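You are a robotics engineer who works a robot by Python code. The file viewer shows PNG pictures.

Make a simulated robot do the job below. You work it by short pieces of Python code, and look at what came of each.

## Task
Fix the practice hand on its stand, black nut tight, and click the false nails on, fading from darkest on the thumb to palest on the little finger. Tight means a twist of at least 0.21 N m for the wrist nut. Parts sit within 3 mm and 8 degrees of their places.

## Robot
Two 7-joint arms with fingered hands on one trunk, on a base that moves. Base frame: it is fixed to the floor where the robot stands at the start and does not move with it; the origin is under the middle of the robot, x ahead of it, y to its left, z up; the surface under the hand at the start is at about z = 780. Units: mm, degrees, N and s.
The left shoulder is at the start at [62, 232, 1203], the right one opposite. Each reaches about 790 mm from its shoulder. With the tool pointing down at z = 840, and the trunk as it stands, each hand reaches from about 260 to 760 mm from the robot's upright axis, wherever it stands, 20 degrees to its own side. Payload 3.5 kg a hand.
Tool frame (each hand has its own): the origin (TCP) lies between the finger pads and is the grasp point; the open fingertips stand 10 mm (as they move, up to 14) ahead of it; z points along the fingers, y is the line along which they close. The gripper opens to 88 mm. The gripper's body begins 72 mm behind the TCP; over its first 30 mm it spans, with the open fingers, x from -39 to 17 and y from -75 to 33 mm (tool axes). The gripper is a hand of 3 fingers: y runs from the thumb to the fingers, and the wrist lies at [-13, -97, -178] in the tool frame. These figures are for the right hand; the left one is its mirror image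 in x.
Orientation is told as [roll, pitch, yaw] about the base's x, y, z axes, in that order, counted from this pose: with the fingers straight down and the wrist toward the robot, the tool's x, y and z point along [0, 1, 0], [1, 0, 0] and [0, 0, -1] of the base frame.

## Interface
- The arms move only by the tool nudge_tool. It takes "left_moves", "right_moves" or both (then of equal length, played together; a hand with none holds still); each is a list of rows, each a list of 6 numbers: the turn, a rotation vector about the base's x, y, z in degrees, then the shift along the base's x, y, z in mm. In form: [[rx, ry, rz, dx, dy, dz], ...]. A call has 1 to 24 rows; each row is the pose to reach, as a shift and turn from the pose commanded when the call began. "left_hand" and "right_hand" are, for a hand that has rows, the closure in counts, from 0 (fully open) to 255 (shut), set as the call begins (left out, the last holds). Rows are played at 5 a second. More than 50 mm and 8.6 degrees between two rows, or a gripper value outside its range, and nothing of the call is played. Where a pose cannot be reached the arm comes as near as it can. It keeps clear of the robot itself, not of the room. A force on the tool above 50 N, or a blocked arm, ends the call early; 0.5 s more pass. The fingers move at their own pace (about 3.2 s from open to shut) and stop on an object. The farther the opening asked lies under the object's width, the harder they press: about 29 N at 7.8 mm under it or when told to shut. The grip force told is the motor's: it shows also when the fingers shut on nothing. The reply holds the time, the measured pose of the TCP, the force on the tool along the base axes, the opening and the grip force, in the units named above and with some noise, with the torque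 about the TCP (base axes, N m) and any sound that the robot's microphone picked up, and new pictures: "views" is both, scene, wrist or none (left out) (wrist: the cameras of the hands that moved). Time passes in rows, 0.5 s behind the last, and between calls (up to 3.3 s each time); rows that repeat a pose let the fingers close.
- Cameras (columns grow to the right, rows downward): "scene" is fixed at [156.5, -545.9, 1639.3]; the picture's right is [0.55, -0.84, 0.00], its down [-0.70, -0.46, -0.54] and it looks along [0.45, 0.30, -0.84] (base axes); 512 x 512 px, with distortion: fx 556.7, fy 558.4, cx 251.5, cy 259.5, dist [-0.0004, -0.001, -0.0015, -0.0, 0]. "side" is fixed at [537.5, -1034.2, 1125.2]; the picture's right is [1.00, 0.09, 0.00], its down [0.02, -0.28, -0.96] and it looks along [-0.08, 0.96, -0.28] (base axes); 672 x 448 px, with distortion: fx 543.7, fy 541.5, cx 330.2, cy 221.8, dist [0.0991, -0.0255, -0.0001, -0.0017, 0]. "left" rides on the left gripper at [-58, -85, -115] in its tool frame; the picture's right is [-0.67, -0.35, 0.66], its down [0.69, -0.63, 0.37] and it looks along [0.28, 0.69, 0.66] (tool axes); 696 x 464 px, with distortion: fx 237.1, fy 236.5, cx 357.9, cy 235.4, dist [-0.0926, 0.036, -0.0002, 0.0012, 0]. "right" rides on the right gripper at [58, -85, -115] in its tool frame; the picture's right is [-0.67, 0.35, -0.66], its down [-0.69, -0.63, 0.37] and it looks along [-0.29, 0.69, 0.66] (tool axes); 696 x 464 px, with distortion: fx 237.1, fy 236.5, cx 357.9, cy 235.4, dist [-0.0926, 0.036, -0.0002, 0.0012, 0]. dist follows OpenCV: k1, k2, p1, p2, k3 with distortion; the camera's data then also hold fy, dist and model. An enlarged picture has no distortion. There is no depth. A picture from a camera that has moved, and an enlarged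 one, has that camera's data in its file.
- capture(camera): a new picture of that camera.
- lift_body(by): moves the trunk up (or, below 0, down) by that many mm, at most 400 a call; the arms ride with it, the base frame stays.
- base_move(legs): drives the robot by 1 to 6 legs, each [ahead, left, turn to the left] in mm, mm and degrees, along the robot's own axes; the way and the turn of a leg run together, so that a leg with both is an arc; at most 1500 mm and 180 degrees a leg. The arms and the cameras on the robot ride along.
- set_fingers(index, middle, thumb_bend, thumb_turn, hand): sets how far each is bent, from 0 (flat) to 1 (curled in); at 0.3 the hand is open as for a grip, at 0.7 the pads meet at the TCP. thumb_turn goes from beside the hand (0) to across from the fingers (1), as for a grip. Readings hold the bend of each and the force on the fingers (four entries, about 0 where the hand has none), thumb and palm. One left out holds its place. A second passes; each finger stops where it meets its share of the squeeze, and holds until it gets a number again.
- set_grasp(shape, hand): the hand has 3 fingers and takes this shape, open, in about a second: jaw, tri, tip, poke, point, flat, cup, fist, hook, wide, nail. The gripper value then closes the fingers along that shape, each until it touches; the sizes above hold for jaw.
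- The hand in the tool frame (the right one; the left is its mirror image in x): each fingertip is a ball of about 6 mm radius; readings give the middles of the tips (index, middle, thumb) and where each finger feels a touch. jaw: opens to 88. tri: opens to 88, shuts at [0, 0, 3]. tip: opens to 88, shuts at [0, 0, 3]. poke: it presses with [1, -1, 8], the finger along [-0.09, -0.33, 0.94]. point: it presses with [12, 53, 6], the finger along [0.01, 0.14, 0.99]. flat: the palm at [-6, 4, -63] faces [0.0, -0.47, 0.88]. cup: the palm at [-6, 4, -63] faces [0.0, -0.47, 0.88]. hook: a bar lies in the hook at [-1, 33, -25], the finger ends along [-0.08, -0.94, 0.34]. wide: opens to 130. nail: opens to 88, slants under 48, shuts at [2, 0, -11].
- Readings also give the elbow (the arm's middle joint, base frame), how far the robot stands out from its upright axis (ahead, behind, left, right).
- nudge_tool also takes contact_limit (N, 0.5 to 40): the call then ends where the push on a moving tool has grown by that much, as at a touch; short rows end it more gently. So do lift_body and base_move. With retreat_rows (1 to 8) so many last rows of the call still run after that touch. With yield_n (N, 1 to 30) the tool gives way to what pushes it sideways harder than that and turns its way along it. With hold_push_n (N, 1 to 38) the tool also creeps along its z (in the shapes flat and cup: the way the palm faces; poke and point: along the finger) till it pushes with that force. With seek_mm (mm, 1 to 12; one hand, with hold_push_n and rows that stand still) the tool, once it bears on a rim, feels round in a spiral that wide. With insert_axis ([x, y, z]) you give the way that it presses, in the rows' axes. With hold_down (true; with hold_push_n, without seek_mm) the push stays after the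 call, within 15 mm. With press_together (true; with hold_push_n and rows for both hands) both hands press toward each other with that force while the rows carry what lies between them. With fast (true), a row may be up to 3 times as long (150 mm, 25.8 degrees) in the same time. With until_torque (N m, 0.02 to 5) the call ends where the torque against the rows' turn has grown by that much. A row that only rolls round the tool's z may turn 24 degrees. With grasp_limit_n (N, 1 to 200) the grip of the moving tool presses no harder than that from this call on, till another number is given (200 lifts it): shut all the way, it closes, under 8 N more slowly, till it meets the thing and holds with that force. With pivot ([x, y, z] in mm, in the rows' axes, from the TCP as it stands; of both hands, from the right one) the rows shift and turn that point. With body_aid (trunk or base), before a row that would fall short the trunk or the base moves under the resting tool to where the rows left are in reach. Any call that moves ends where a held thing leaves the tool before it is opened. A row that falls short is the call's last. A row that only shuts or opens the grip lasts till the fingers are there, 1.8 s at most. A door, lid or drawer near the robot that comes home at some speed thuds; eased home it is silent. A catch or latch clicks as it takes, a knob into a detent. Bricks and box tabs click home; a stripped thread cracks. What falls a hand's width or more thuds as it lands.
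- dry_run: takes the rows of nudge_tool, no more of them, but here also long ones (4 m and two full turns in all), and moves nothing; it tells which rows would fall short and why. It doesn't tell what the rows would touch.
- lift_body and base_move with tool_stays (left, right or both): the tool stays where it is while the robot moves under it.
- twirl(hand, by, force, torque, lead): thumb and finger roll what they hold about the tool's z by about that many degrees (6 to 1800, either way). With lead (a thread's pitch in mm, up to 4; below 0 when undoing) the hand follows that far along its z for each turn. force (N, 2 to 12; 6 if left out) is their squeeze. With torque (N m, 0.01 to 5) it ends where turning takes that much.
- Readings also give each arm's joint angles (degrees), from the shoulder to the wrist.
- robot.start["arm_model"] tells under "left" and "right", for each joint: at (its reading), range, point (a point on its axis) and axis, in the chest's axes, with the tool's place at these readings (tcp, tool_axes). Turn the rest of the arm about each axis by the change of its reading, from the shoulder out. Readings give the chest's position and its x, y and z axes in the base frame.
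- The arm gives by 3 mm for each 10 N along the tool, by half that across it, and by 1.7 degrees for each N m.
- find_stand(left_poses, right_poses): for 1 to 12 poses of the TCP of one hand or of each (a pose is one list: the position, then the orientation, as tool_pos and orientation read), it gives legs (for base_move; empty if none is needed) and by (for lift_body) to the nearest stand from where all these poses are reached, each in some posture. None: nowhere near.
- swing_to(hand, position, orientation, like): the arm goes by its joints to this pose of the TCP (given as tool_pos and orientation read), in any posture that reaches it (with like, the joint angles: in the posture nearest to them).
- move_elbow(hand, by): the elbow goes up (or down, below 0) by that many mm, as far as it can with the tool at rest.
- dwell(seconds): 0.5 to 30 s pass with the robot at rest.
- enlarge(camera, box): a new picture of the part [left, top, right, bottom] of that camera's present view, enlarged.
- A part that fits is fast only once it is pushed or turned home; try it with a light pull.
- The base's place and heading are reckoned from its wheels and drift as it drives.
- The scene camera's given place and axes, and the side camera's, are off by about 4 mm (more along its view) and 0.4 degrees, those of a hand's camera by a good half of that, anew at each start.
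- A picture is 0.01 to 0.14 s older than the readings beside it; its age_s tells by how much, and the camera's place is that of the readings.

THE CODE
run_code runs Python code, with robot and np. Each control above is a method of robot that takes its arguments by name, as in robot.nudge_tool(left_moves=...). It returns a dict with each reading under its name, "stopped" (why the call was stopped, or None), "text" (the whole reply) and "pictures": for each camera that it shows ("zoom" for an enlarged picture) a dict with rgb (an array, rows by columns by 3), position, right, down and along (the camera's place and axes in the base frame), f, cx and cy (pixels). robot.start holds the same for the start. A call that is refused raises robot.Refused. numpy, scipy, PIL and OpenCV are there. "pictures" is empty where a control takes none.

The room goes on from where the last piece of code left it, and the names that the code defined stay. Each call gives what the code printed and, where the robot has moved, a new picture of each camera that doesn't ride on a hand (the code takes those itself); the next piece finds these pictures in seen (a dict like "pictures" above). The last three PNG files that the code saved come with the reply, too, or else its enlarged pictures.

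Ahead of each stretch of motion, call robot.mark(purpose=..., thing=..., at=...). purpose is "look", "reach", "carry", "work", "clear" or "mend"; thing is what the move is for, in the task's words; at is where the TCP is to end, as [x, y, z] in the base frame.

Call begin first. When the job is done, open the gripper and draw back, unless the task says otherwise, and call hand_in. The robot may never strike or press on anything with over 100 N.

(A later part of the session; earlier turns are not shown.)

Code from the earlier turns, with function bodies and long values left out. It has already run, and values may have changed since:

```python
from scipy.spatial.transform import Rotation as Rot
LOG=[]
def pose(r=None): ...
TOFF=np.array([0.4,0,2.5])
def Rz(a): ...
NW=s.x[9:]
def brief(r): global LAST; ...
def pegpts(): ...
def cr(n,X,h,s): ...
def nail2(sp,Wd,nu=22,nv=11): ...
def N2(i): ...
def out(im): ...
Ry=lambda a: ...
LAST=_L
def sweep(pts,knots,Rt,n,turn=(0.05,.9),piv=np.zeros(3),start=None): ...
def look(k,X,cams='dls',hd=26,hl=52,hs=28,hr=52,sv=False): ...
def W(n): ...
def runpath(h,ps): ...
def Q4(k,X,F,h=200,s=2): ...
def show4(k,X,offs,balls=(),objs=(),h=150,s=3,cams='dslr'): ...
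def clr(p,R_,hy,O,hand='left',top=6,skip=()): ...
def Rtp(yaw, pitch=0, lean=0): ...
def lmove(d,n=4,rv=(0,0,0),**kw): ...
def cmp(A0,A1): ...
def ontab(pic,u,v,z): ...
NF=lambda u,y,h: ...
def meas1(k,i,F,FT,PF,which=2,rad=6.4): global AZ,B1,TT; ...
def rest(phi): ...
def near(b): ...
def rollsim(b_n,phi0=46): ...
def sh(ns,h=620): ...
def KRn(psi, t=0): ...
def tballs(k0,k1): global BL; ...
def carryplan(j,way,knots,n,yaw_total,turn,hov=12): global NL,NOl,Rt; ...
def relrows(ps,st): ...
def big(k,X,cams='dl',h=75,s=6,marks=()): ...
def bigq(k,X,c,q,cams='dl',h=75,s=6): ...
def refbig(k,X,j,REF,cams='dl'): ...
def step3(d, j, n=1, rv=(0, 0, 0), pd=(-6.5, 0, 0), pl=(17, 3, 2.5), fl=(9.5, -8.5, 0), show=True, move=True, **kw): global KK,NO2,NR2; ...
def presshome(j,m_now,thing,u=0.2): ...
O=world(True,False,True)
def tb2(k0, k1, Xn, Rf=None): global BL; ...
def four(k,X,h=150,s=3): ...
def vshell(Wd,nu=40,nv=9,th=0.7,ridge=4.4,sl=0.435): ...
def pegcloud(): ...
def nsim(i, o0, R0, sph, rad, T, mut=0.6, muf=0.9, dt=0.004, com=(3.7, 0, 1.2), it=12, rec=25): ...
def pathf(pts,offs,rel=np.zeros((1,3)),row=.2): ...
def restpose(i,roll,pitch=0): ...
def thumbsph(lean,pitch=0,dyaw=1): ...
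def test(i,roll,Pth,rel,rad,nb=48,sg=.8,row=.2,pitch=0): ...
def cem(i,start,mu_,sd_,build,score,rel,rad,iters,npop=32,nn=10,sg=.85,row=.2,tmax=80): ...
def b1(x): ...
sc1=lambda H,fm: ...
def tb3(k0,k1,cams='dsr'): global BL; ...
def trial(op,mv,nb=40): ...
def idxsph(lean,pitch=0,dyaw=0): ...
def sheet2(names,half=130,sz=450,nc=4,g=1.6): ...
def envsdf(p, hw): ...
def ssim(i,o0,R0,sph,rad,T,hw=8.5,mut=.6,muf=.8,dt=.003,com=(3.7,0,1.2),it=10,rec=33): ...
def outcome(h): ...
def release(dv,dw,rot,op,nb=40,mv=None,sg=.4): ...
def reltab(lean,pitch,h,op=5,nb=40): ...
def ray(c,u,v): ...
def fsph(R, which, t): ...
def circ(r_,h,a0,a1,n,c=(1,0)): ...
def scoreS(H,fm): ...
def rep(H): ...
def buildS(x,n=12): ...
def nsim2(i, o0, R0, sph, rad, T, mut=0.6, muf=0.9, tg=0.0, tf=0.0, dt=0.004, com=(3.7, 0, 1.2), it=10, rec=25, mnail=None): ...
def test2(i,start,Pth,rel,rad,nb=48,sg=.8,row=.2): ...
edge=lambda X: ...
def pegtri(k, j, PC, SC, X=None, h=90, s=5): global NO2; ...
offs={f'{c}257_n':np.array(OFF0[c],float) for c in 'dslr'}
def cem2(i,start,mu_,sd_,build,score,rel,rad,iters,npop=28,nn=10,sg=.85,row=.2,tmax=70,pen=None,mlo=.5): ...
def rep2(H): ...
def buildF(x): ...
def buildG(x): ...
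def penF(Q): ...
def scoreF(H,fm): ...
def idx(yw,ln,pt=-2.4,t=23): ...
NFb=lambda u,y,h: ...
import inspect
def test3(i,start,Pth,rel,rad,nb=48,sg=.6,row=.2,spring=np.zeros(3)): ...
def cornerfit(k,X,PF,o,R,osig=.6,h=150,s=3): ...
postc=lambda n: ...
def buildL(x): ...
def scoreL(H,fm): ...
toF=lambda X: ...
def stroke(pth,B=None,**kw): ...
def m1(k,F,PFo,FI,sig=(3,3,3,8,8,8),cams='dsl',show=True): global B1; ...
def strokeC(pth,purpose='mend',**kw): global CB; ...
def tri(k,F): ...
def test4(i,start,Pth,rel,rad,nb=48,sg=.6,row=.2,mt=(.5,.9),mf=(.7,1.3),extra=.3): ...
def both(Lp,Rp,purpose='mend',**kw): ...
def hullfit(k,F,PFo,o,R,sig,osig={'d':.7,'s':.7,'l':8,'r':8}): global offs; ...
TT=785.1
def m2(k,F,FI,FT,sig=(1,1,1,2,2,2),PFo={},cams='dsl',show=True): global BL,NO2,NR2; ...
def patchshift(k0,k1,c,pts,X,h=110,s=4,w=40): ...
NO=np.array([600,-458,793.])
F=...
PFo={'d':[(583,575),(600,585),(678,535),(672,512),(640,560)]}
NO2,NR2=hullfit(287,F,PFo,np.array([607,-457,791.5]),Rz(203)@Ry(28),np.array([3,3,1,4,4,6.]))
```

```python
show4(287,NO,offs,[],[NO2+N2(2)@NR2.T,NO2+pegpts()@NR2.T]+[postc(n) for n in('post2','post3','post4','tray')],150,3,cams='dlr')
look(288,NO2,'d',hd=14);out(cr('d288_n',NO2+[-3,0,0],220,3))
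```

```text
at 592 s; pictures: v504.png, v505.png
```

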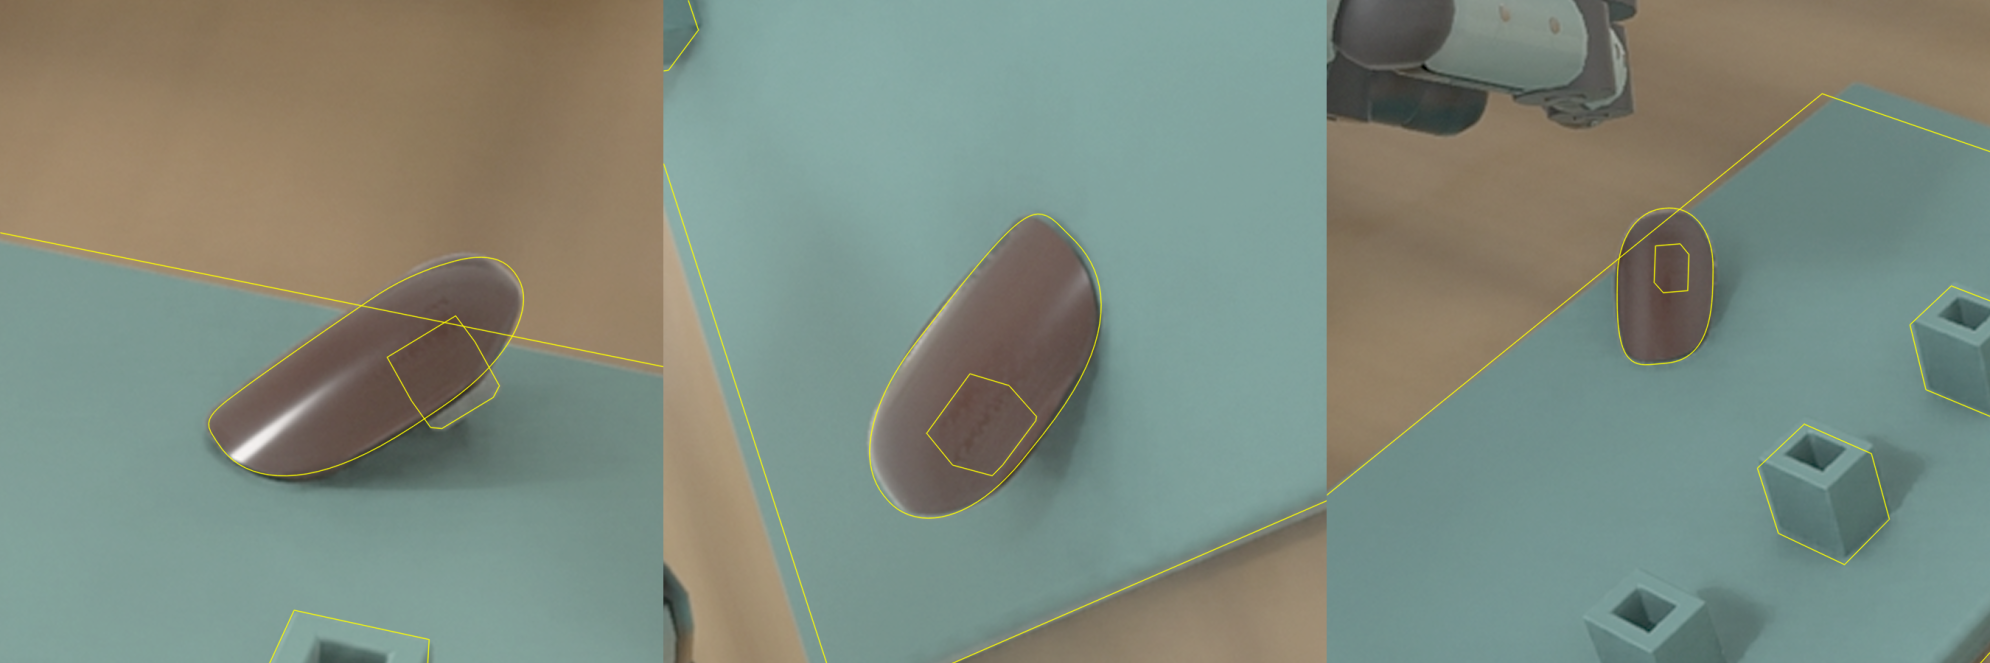

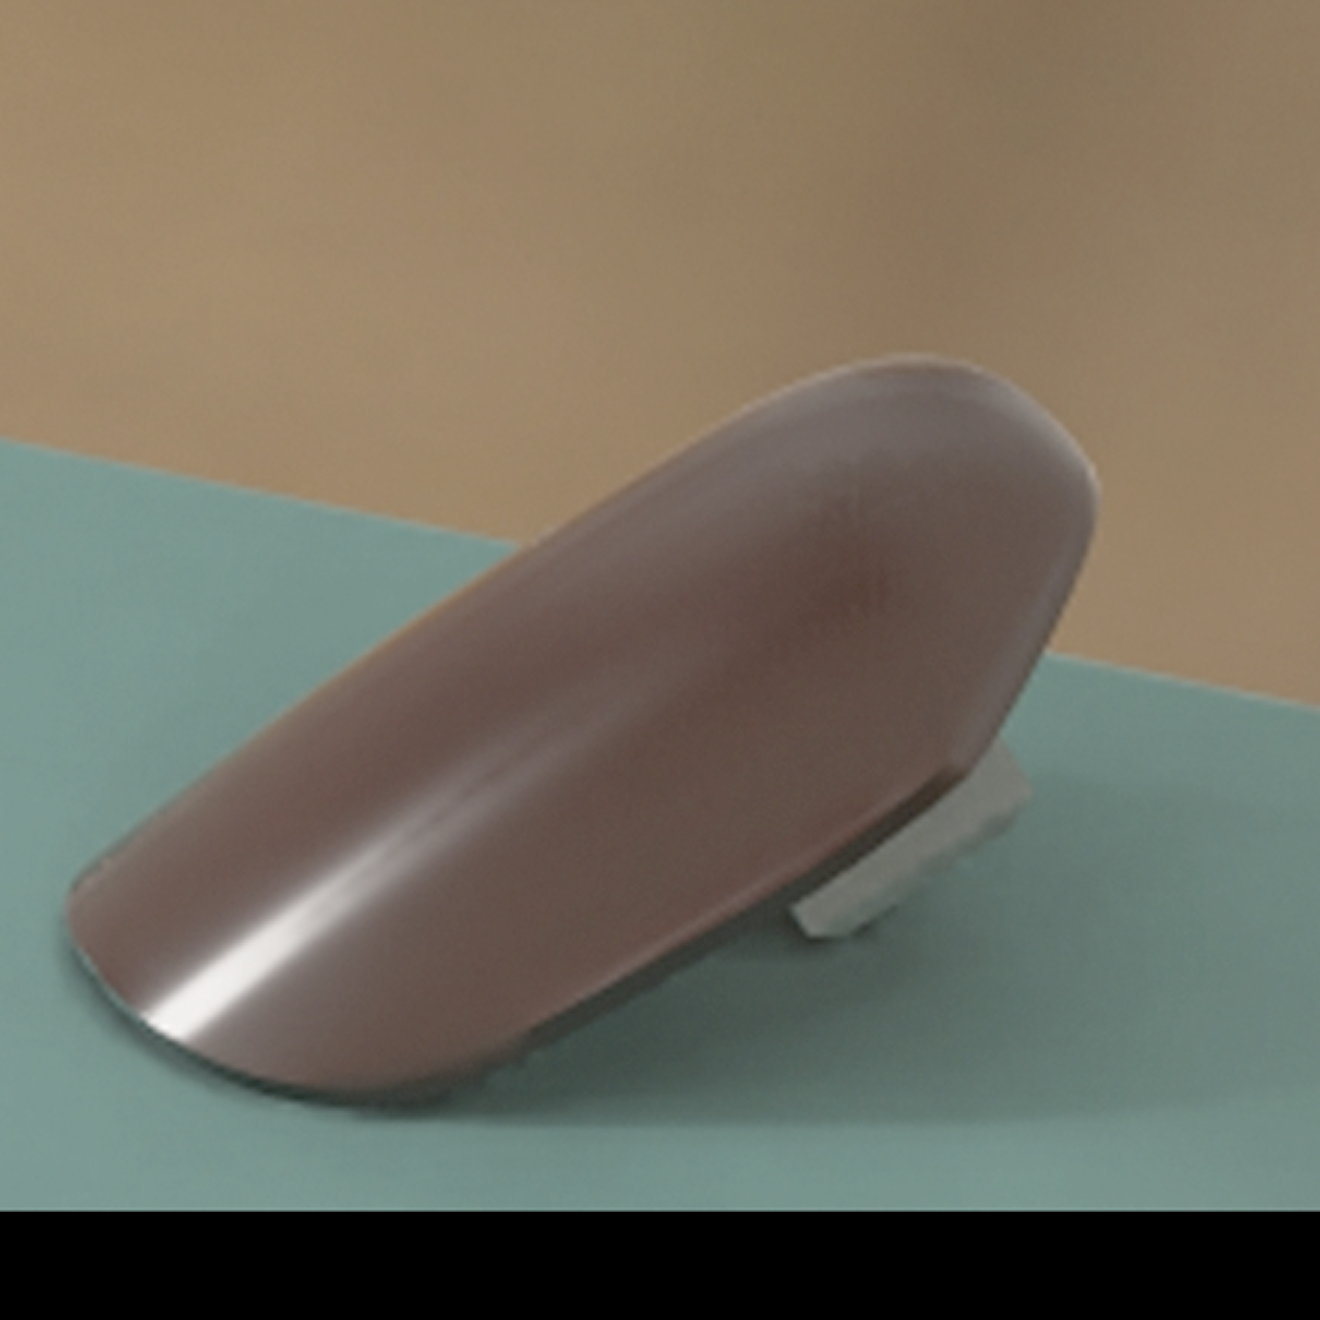

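```python
x_,e_=tri(287,{'d':(650,516),'l':(452,1563)});print((x_-NO2)@NR2,e_)
def onplane(k,c,px,v):
    n=f'{c}{k}_n';q=Q4(k,NO,{c:px},150,3)[n];res=[]
    for a in q:
        o,d=ray(W(n),*(a-offs[n]));o=(o-NO2)@NR2;d=d@NR2;res.append(o+d*(v-o[1])/d[1])
    return np.round(res,2)
print(onplane(287,'d',[(648,512),(655,517),(575,565),(520,596),(470,622)],7.87));print(onplane(287,'l',[(452,1563),(480,1537),(510,1500),(560,1420),(582,1385)],-7.87))
print(onplane(287,'d',[(583,572),(681,527)],2.05))
```

```text
[-3.24 -2.2  -6.12] 0.8019853119386795
[[-1.57  7.87  1.44]
 [-1.78  7.87  0.89]
 [ 3.63  7.87  0.92]
 [ 7.29  7.87  1.05]
 [10.56  7.87  1.31]]
[[-1.   -7.87  1.15]
 [ 1.14 -7.87  0.54]
 [ 4.   -7.87  0.39]
 [ 9.81 -7.87  1.09]
 [12.31 -7.87  1.39]]
[[ 3.01  2.05 -4.21]
 [-3.31  2.05 -5.07]]
at 592 s; pictures: none, as the robot has not moved
```

```python
Fm=np.array([r['left_fingertips'] for r in LOG if r.get('left_fingertips') and r['t']>190 and 7<r['left_finger_gap']<16 and r.get('left_shape')=='tip']);Fu=np.unique(Fm[:,[0,2]].reshape(-1,6),axis=0);fm_=Fu.mean(0).reshape(2,3);print(fm_,Fu.std(0))
for nm,t0,t1,a in(('red ok',196,205,0),('brown slip',219,220,0),('orange flick',225,227,0),('pink ok, rode up',232,241,0),('orange ok',350,361,-28),('pink',426,429,7),('pink ok',437.5,445,18),('white slip',459,461,0),('white fell',464,466,0),('white rolled',476,477,18),('white rolled',486,487,22),('white ok carry',495,501,22),('white ok',518,521,22),('white ok',533,542.5,22),('brown 0',588,589,22),('brown 1',589,591,22)):
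    T_=np.array([[r['left_touch'][0],r['left_touch'][2]] for r in LOG if t0<=r['t']<=t1 and r.get('left_touch') and isinstance(r['left_touch'][0],list) and isinstance(r['left_touch'][2],list)]);d=T_.mean(0)-fm_;c,s_=np.cos(np.radians(a)),np.sin(np.radians(a))
    print(f'{nm:18}',len(T_),'xz',d[:,[0,2]].round(1).tolist(),'n',(-c*d[:,2]+s_*d[:,0]).round(1),'u',(-c*d[:,0]-s_*d[:,2]).round(1),'w',(T_[:,0,1]-T_[:,1,1]).mean().round(1))
```

```text
[[ -0.45  11.25   3.4 ]
 [ -0.09 -11.55   2.39]] [0.68 1.73 0.55 0.54 1.58 0.69]
red ok             5 xz [[-0.7, -0.3], [-0.4, 0.8]] n [ 0.3 -0.8] u [0.7 0.4] w 13.4
brown slip         1 xz [[-0.9, 0.9], [0.2, 1.0]] n [-0.9 -1. ] u [ 0.9 -0.2] w 14.0
orange flick       2 xz [[-1.0, -2.9], [-1.0, -0.6]] n [2.9 0.6] u [1. 1.] w 12.3
pink ok, rode up   5 xz [[-0.5, -0.3], [-0.9, -1.4]] n [0.3 1.4] u [0.5 0.9] w 13.2
orange ok          9 xz [[0.4, 0.5], [-0.2, 1.7]] n [-0.6 -1.4] u [-0.1  1. ] w 13.0
pink               2 xz [[-1.1, 0.1], [-0.5, 2.7]] n [-0.2 -2.7] u [1.1 0.2] w 9.2
pink ok            7 xz [[-0.5, 1.4], [-1.2, 2.1]] n [-1.5 -2.3] u [0.1 0.5] w 13.4
white slip         2 xz [[0.2, 0.6], [-0.9, 2.4]] n [-0.6 -2.4] u [-0.2  0.9] w 12.2
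white fell         2 xz [[-0.2, 1.3], [-1.1, -0.3]] n [-1.3  0.3] u [0.2 1.1] w 11.0
white rolled       1 xz [[-0.5, -1.0], [-1.0, 2.2]] n [ 0.8 -2.4] u [0.8 0.3] w 10.5
white rolled       1 xz [[-0.8, 2.3], [-0.8, -1.4]] n [-2.4  1. ] u [-0.1  1.3] w 10.0
white ok carry     3 xz [[-0.1, -0.6], [-0.8, -0.1]] n [ 0.5 -0.2] u [0.3 0.8] w 11.1
white ok           3 xz [[-0.3, 0.3], [0.1, 1.2]] n [-0.4 -1.1] u [ 0.2 -0.5] w 11.3
white ok           7 xz [[-0.5, 0.4], [-0.8, 1.7]] n [-0.6 -1.9] u [0.3 0.1] w 11.9
brown 0            1 xz [[-0.5, 0.7], [-1.0, 1.5]] n [-0.9 -1.8] u [0.2 0.4] w 15.8
brown 1            2 xz [[-0.3, 2.1], [-1.0, 0.2]] n [-2.1 -0.6] u [-0.5  0.8] w 16.0
at 592 s; pictures: none, as the robot has not moved
```

```python
AZ=196.3;NO2=np.array([607.6,-457.0,791.0]);NOb=np.r_[NO2[:2],TT];BTm=np.array([-2.4,-.3,5.4])
O['brown']=(np.r_[NFb(6,0,0)[:2],TT+4.5],Rz(AZ),np.array([12.5,7.9,4.5]))
Rk=Rtp(-74.3,-0.7,-50);st0=pose(LAST)
psl=sweep([NFb(1,0,24),NFb(0.4,0,11.5)],[0,.65,1],Rk,8,turn=(0,.7),piv=BTm,start=st0)
print(runpath('left',psl),[clr(p,R,16.5,O,top=1)[0] for p,R in psl])
robot.mark(purpose='mend',thing='brown false nail',at=psl[-1][0].round().tolist())
r=robot.nudge_tool(left_moves=relrows(psl,st0),left_hand=193);brief(r)
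NO=NFb(4,0,8);look(289,NO,'dlsr',hd=34);four(289,NO)
```

```text
err 0 minmg 30 endmg 30 zw 925 q [ 38.   7. -47.  65.  -7. -46.  10.] elb [ 315. -154.  982.] wr [ 455. -398.  925.] [(33.0, 'inail', 'brown'), (29.0, 'i0', 'brown'), (23.8, 'i0', 'brown'), (18.1, 't0', 'brown'), (12.4, 't0', 'brown'), (7.8, 't0', 'brown'), (4.9, 't0', 'brown'), (3.8, 't0', 'brown')]
t: 593.7 | tool_pos: [606.1, -459.0, 803.5] | orientation: [50.1, -0.6, -74.1] | wrist_force: [-0.2, 1.3, 0.0] | ft_torque: [0.01, -0.03, -0.01] | finger_gap: 23.1 | gripper_force: 0.2 | finger forces: [0.0, 0.1, 0.0, 0.0, 0.1, 0.0] | fingertips: [[-1.1, 17.0, 4.0], [8.1, -2.9, -40.1], [1.2, -17.3, 1.9]] | joint angles: [37.6, 6.9, -45.6, 66.5, -6.7, -47.1, 8.3]
at 594 s; pictures: scene, side, v506.png
```

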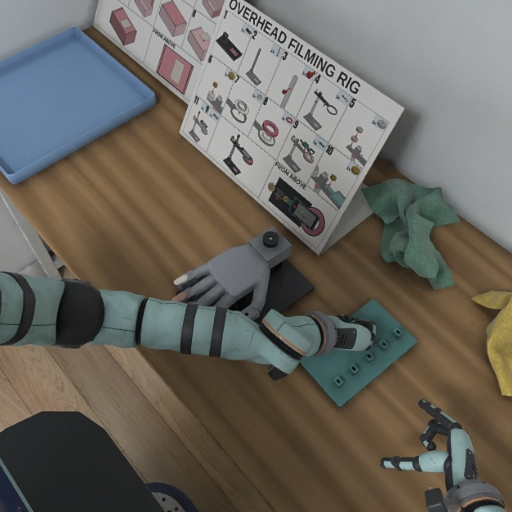

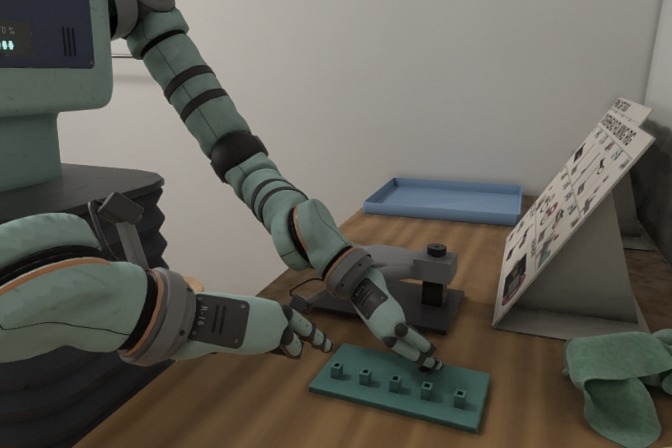

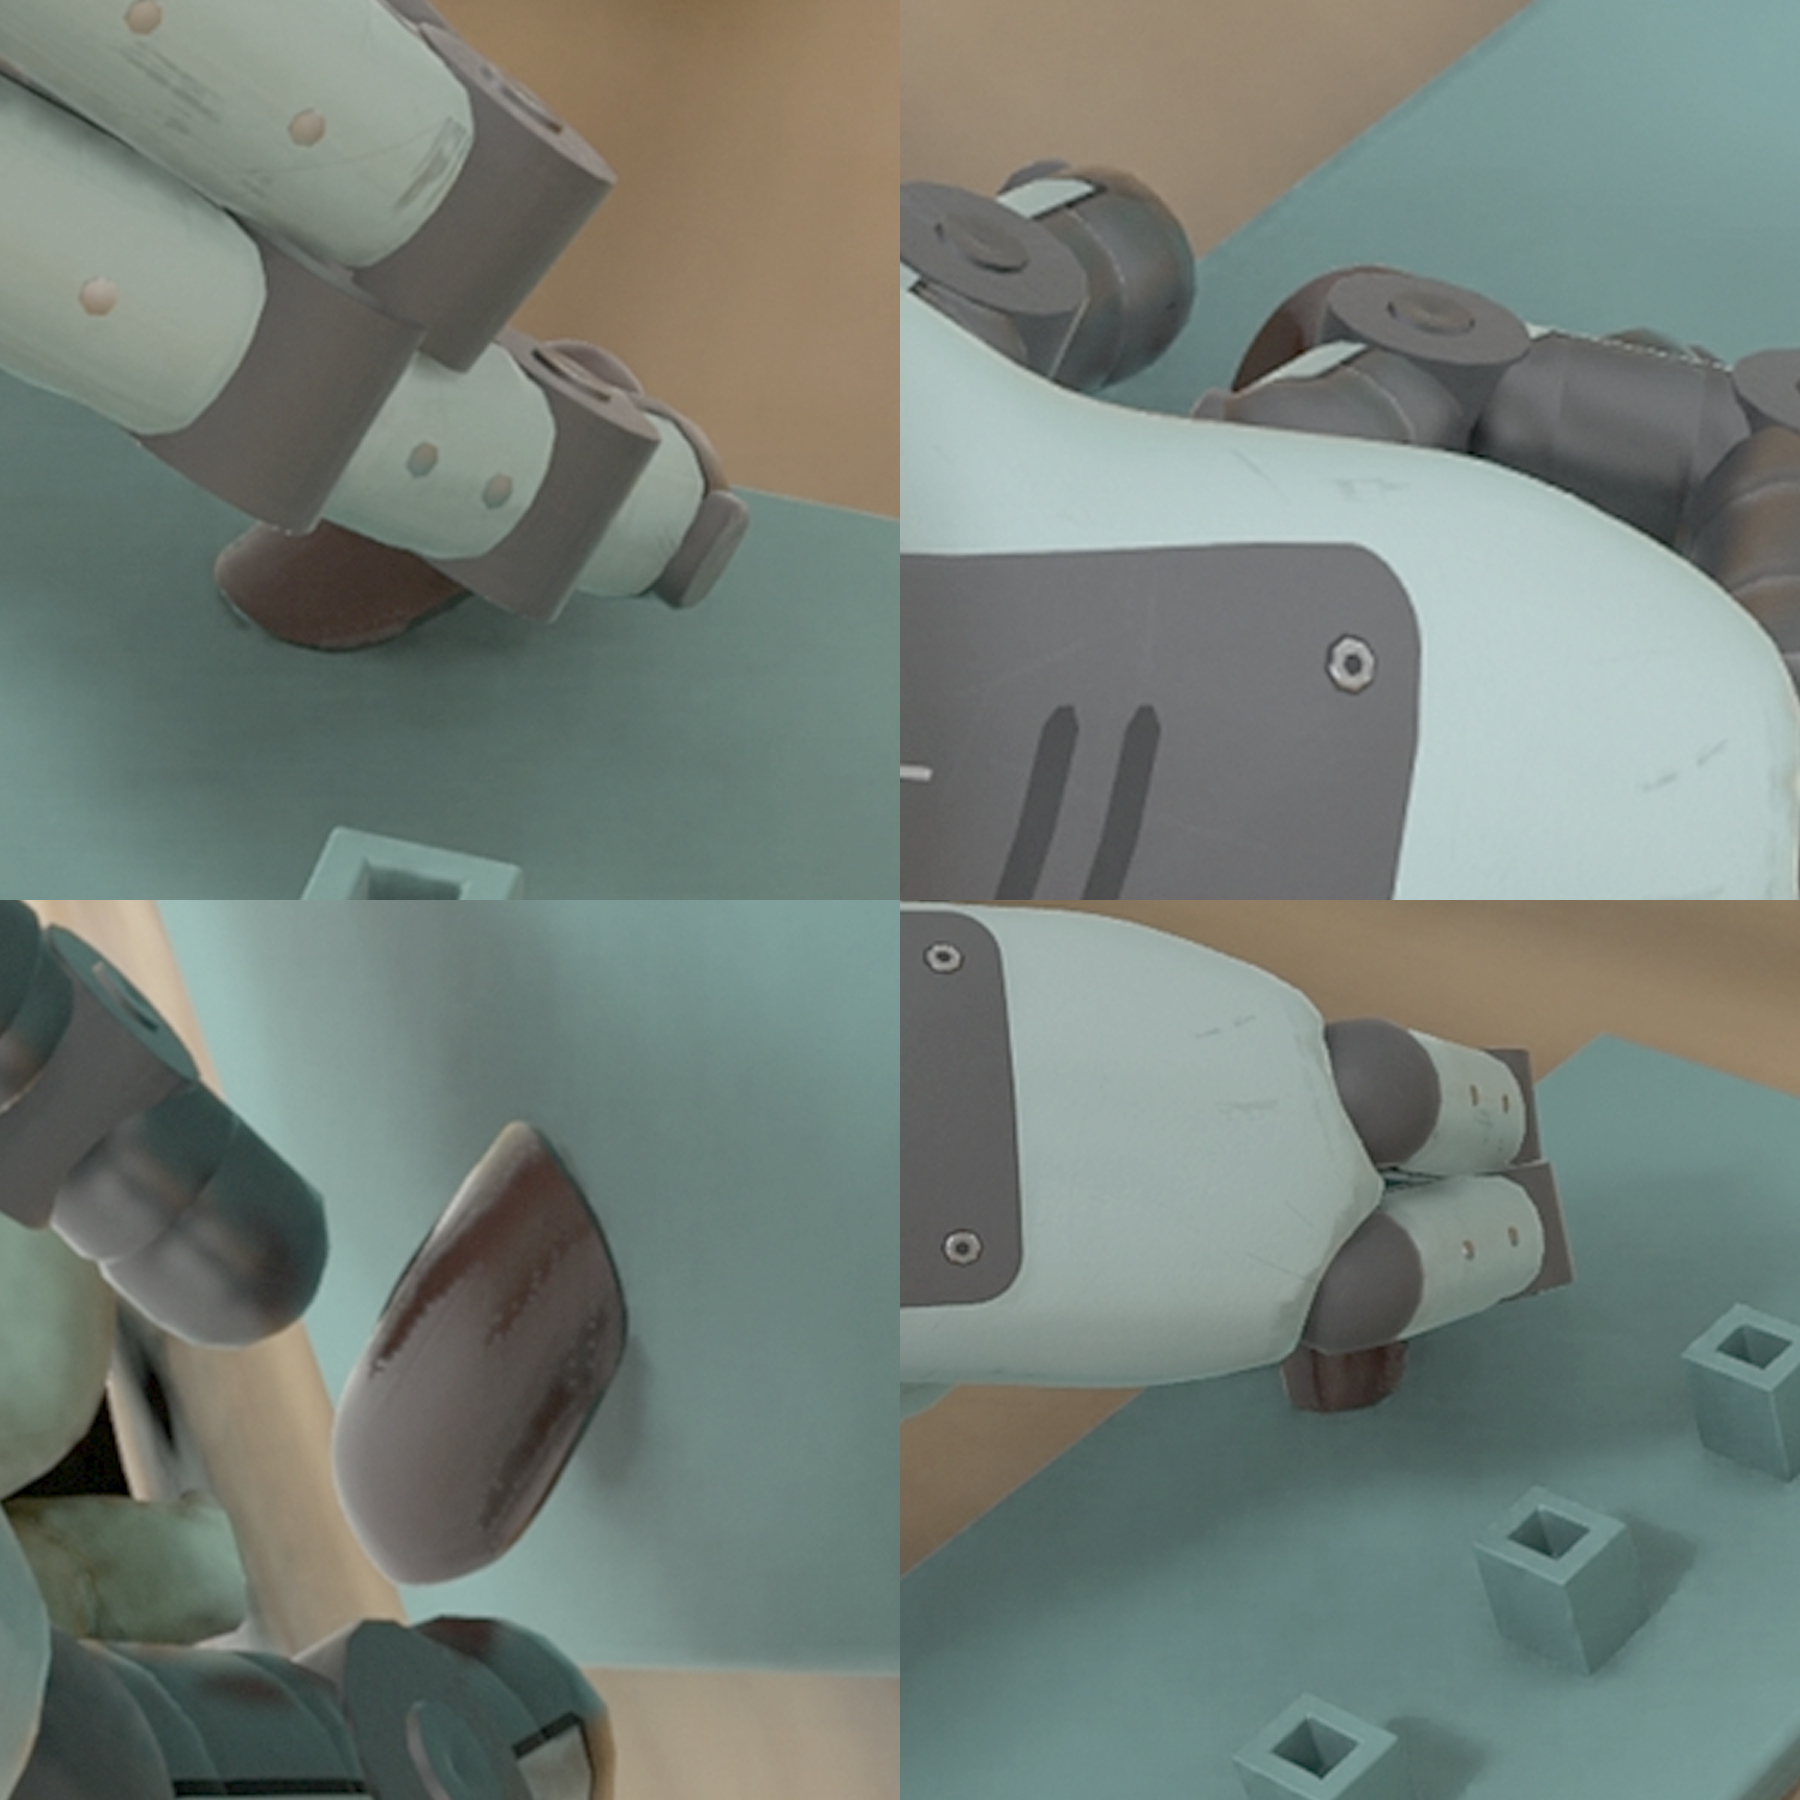

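```python
F={'d':[(570,340),(615,357),(640,390),(215,575),(250,624),(330,651),(400,629),(460,596),(240,541)],
's':[(1375,266),(1320,278),(1272,320),(1240,370)],
'l':[(518,1121),(570,1165),(612,1250),(627,1325),(600,1400),(548,1492),(495,1560),(415,1585),(368,1560),(331,1465),(345,1390),(405,1265),(465,1178)]}
FI={'l':[(318,1192),(329,1247),(306,1310),(246,1346),(186,1339),(160,1325)],'d':[(665,404),(700,431),(722,471)],'s':[(1640,328),(1608,334),(1676,342)]}
FT={'l':[(425,1621),(475,1617),(535,1636),(588,1685),(613,1746),(614,1790)],'s':[(1108,169),(1158,194),(1189,239),(1197,284),(1179,334),(1140,370)]}
m2(289,F,FI,FT,sig=(1,1,1,2,2,2))
```

```text
cost 10.3 {'d289_n': array([1.7, 0.8]), 's289_n': array([2.7, 0.7]), 'l289_n': array([-12.6,  11.7])}
nail [ 0.01 -0.3   5.82] [ 0.83 28.13  0.15] (np.float64(5.77), np.float64(0.92)) (np.float64(6.47), np.float64(0.39))
balls rel (level frame) [[ -0.4   16.25  12.92]
 [ -0.14 -18.07  13.68]]
in nail [[ -3.38  16.33   5.33]
 [ -3.59 -17.98   6.57]] 
read [[ -5.52  17.47   4.76]
 [ -7.08 -16.81   7.62]] 
in tool [[ -2.48  15.87   5.17]
 [ -2.04 -18.44   4.06]]
at 594 s; pictures: v507.png
```

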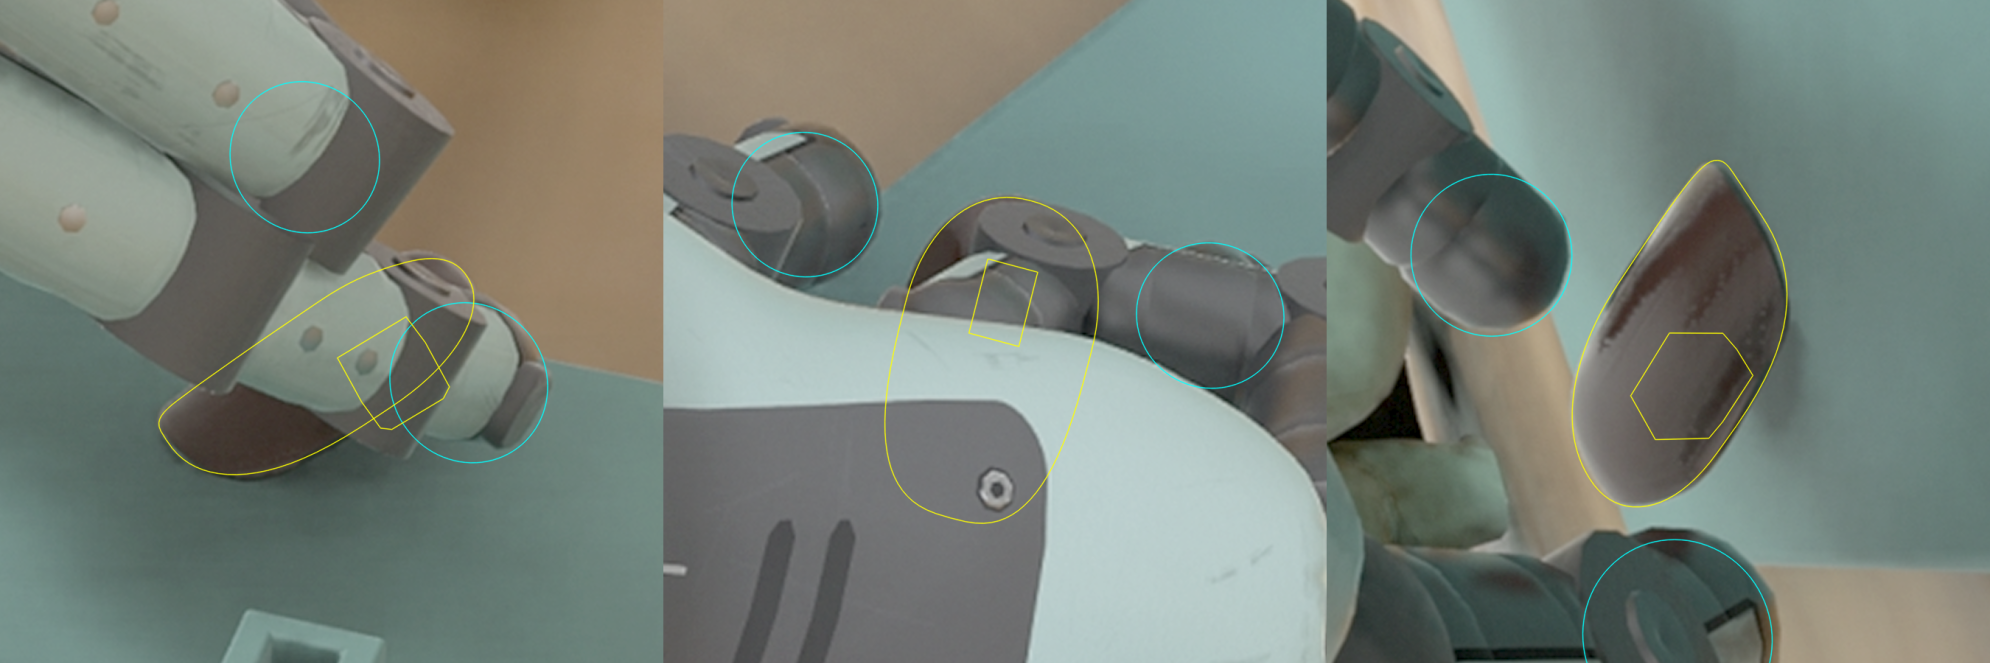

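```python
d=Rz(AZ)@[.4,.5,-5.8]
robot.mark(purpose='mend',thing='brown false nail',at=(pose(LAST)[0]+d).round().tolist())
r=lmove(d,4,left_hand=206,grasp_limit_n=1.6)
```

```text
t: 595.0 | tool_pos: [604.7, -459.2, 796.3] | orientation: [50.1, -0.6, -74.1] | wrist_force: [-0.1, 0.0, 0.6] | ft_torque: [0.03, -0.01, 0.0] | finger_gap: 16.4 | gripper_force: 0.0 | finger forces: [0.3, 0.0, 0.0, 0.0, 0.7, 0.0] | fingertips: [[-0.3, 14.9, 2.8], [7.7, -2.9, -40.8], [-0.1, -14.3, 3.6]] | touch: [[-3.2, 15.8, 10.3], -, [-2.0, -17.1, 9.6]] | joint angles: [37.6, 6.3, -45.8, 64.6, -8.2, -45.6, 9.0]
at 595 s; pictures: scene, side
```

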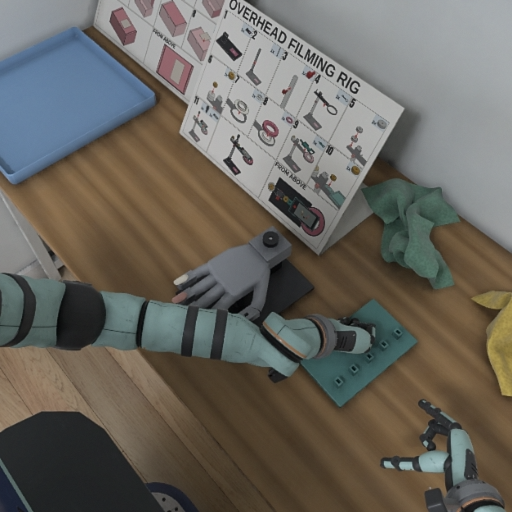

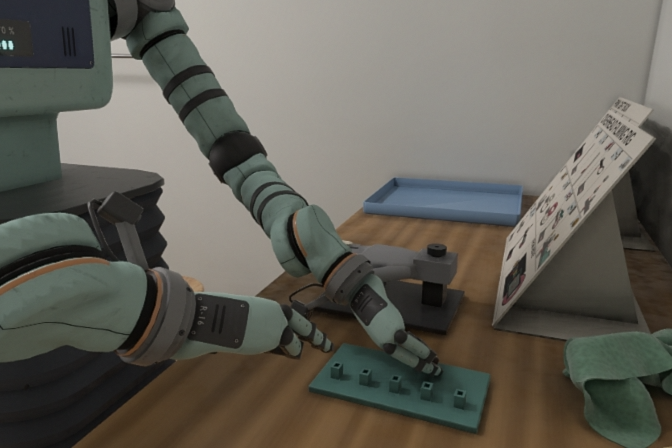

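```python
look(290,NO,'dlsr',hd=34);four(290,NO)
```

```text
at 595 s; pictures: v508.png
```

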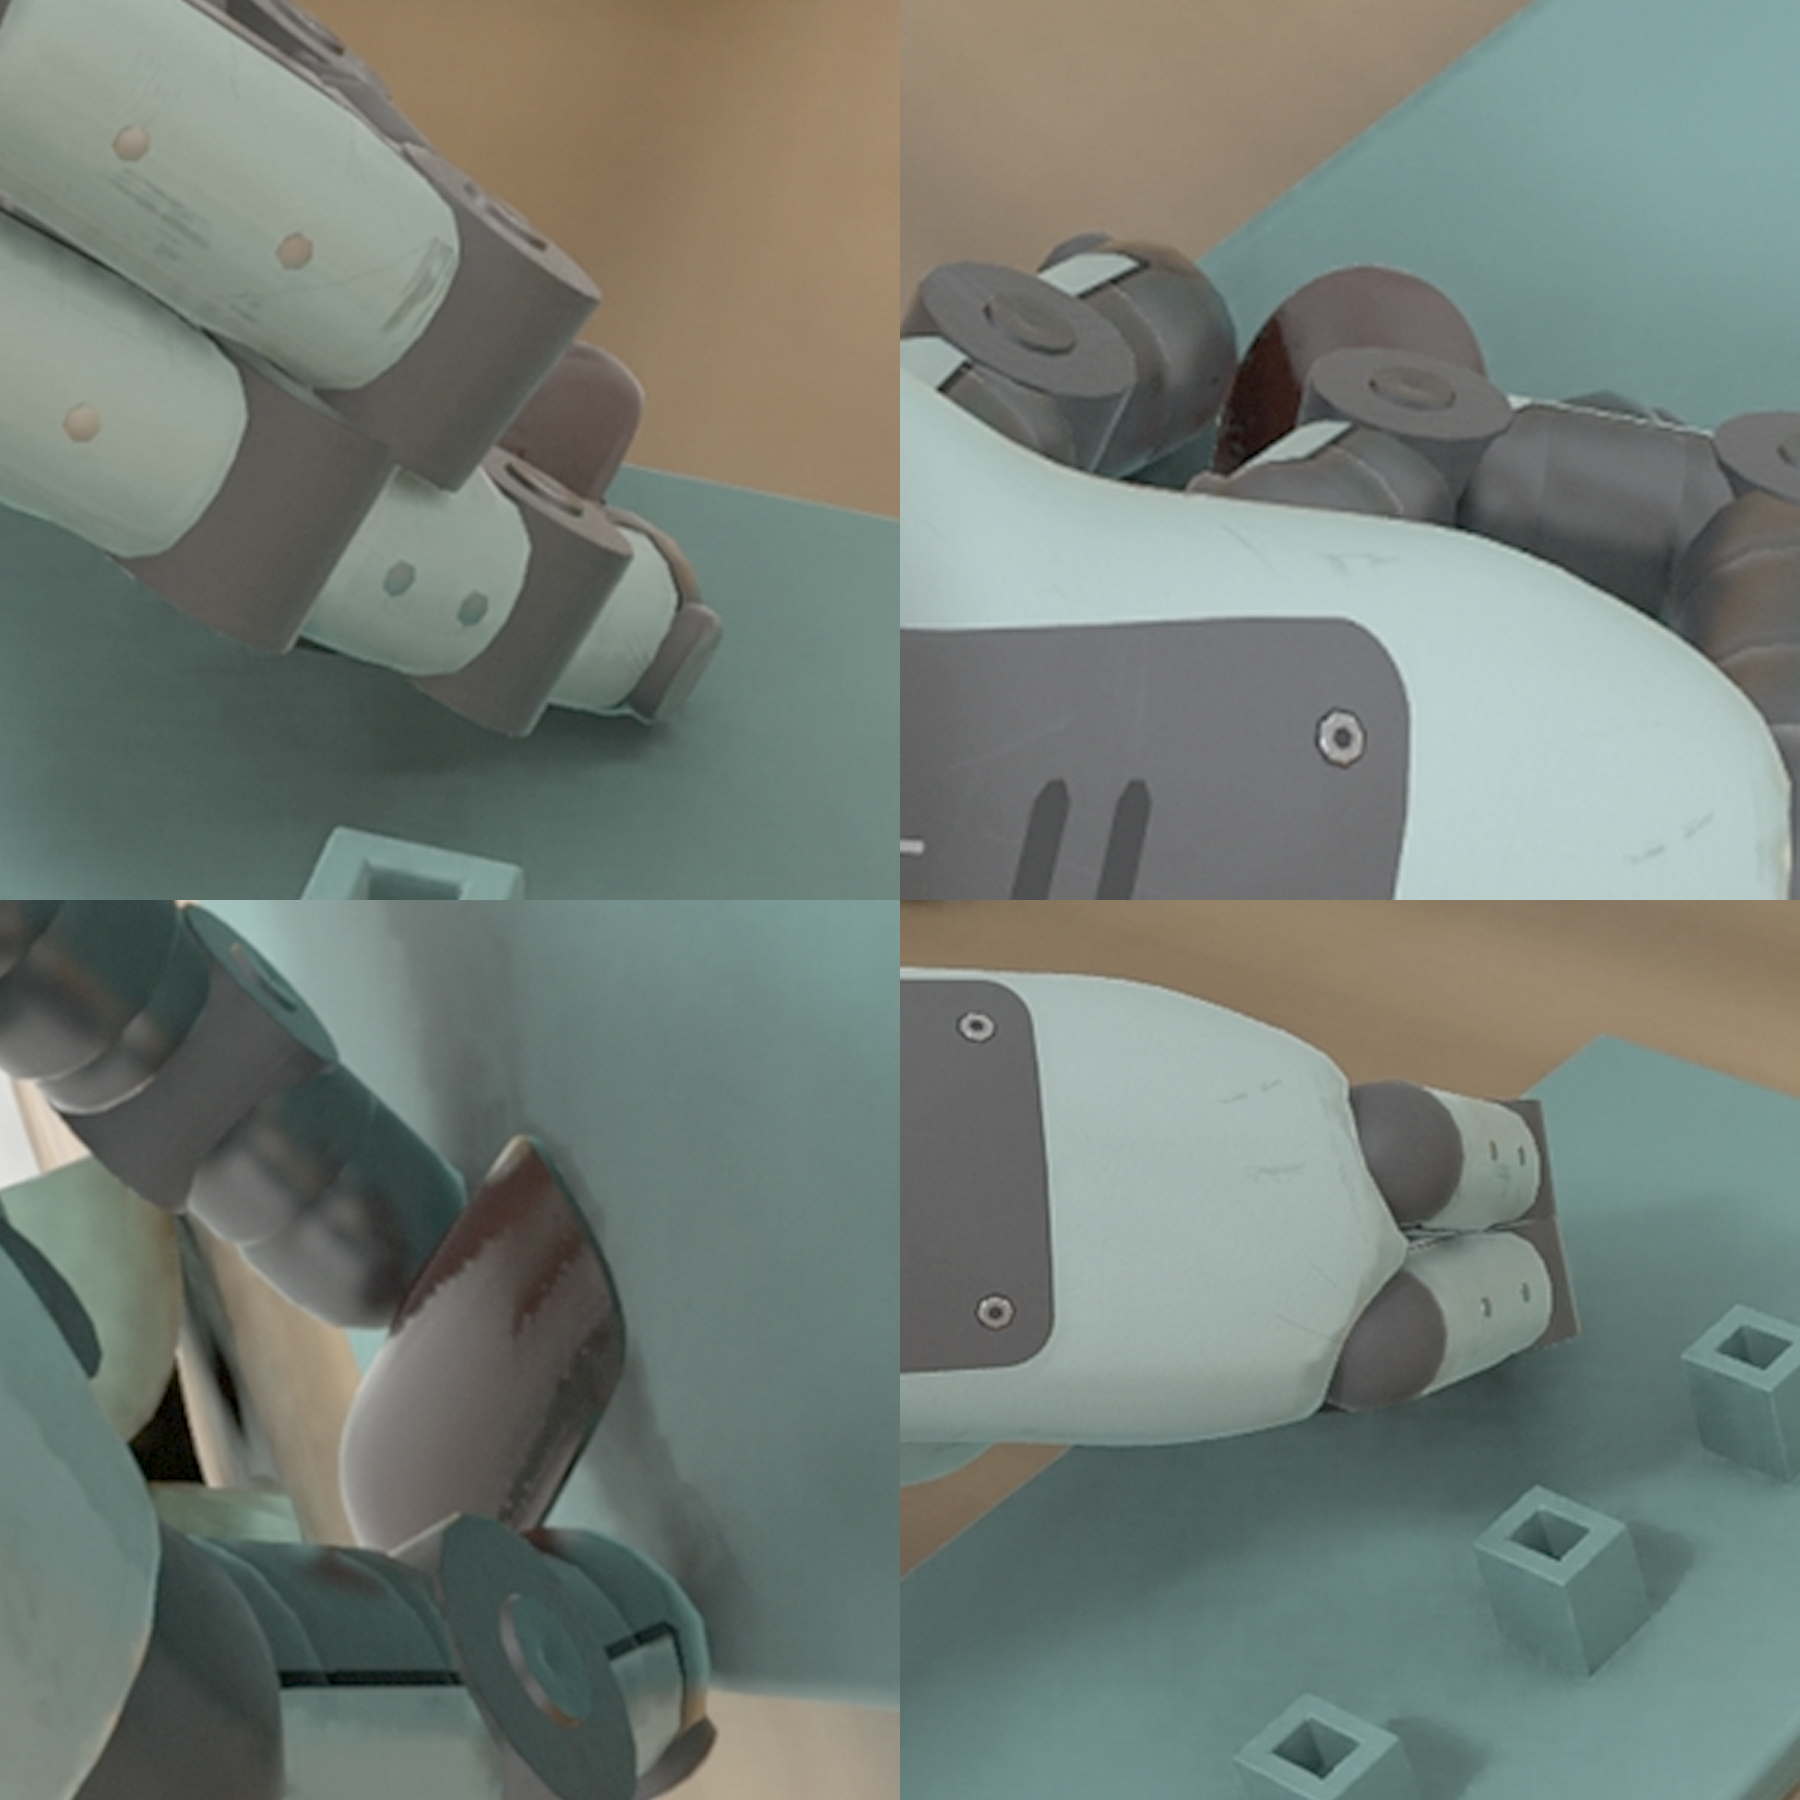

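```python
F={'d':[(590,344),(620,361),(643,400),(632,440)],
's':[(1372,266),(1320,278),(1272,320),(1240,370),(1218,435),(1430,280),(1472,330)],
'l':[(523,1135),(572,1185),(610,1265),(626,1335),(602,1410),(550,1505),(358,1542),(340,1470),(355,1395),(418,1275),(475,1192)]}
FI={'l':[(458,1172),(466,1205),(383,1329),(323,1322),(298,1308)],'d':[(638,517),(673,544),(695,584)],'s':[(1607,390),(1578,396),(1642,403)]}
FT={'l':[(530,1531),(578,1528),(632,1547),(684,1596),(708,1657),(709,1700)],'s':[(1149,243),(1199,268),(1230,313),(1238,358),(1220,408),(1181,444)]}
m2(290,F,FI,FT,sig=(.6,.6,.4,2,2,2))
```

```text
cost 4.6 {'d290_n': array([1.8, 0.6]), 's290_n': array([2.8, 0.8]), 'l290_n': array([-9.3, 15. ])}
nail [ 0.06 -0.36  6.05] [ 0.19 27.93 -1.49] (np.float64(5.74), np.float64(0.29)) (np.float64(6.46), np.float64(0.23))
balls rel (level frame) [[  0.72  14.55   6.05]
 [  0.23 -14.49   6.84]]
in nail [[  0.47  14.56  -0.21]
 [  0.34 -14.48   0.71]] 
read [[ -2.36  14.68   0.49]
 [ -2.27 -14.52  -0.05]] 
in tool [[ -2.79  14.73   4.88]
 [ -1.83 -14.31   4.41]]
at 595 s; pictures: v509.png
```

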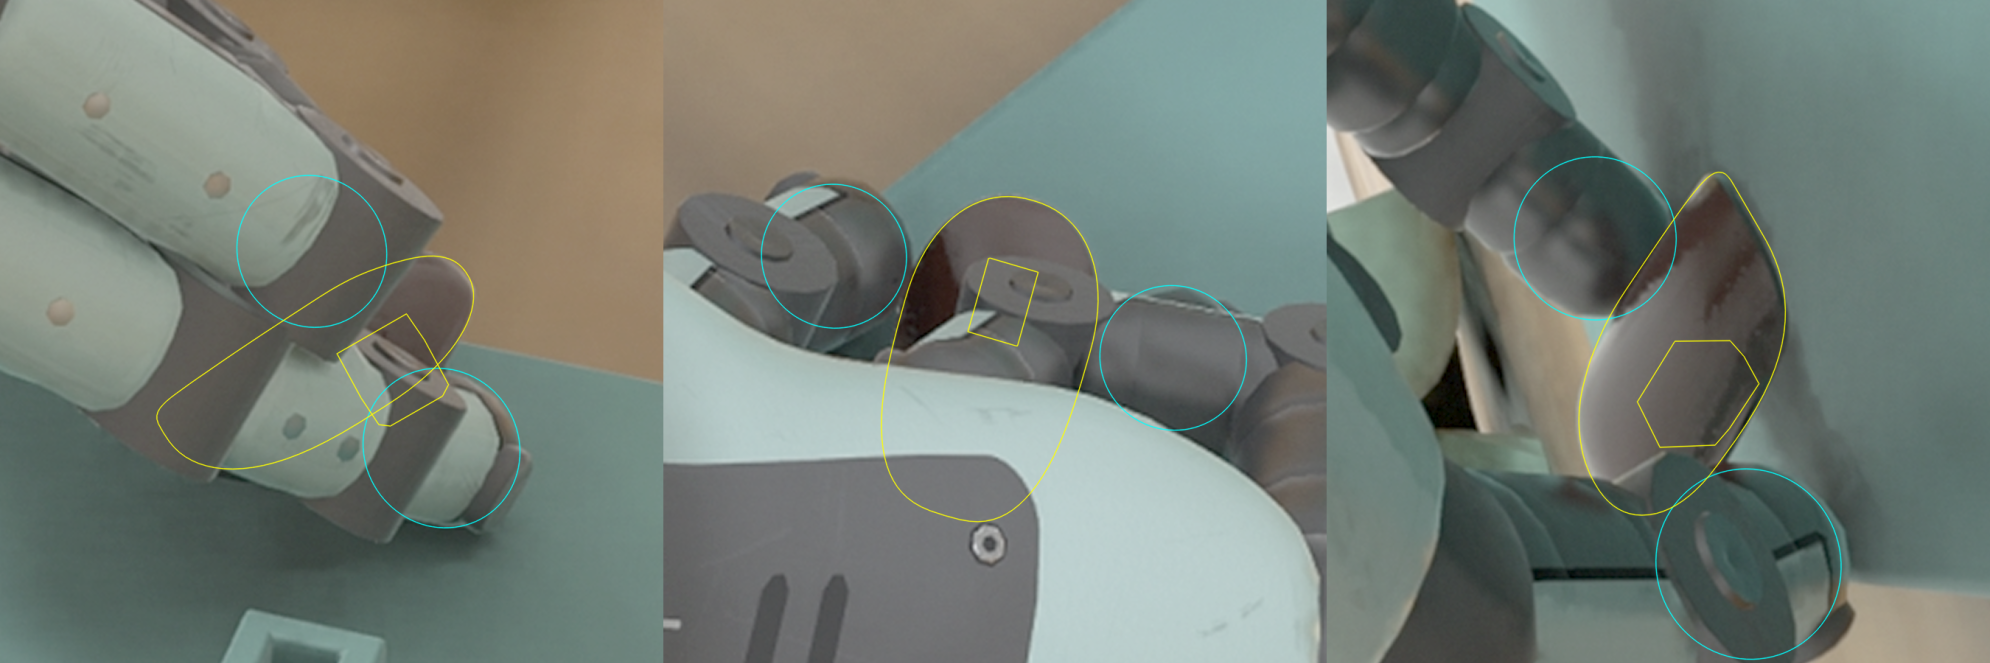

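```python
r=lmove(Rz(AZ)@[0,-.3,.7],2)
look(291,NO,'dlsr',hd=34);four(291,NO)
```

```text
t: 595.8 | tool_pos: [605.5, -457.9, 796.6] | orientation: [50.1, -0.6, -74.1] | wrist_force: [0.0, -0.8, -0.5] | ft_torque: [0.01, -0.02, 0.02] | finger_gap: 16.7 | gripper_force: 0.0 | finger forces: [0.0, 0.0, 0.1, 0.0, 0.0, 0.0] | fingertips: [[0.4, 13.7, 3.2], [6.8, -2.7, -40.2], [0.5, -15.3, 2.6]] | joint angles: [37.6, 6.5, -45.8, 64.8, -8.0, -45.6, 8.9]
at 596 s; pictures: scene, side, v510.png
```

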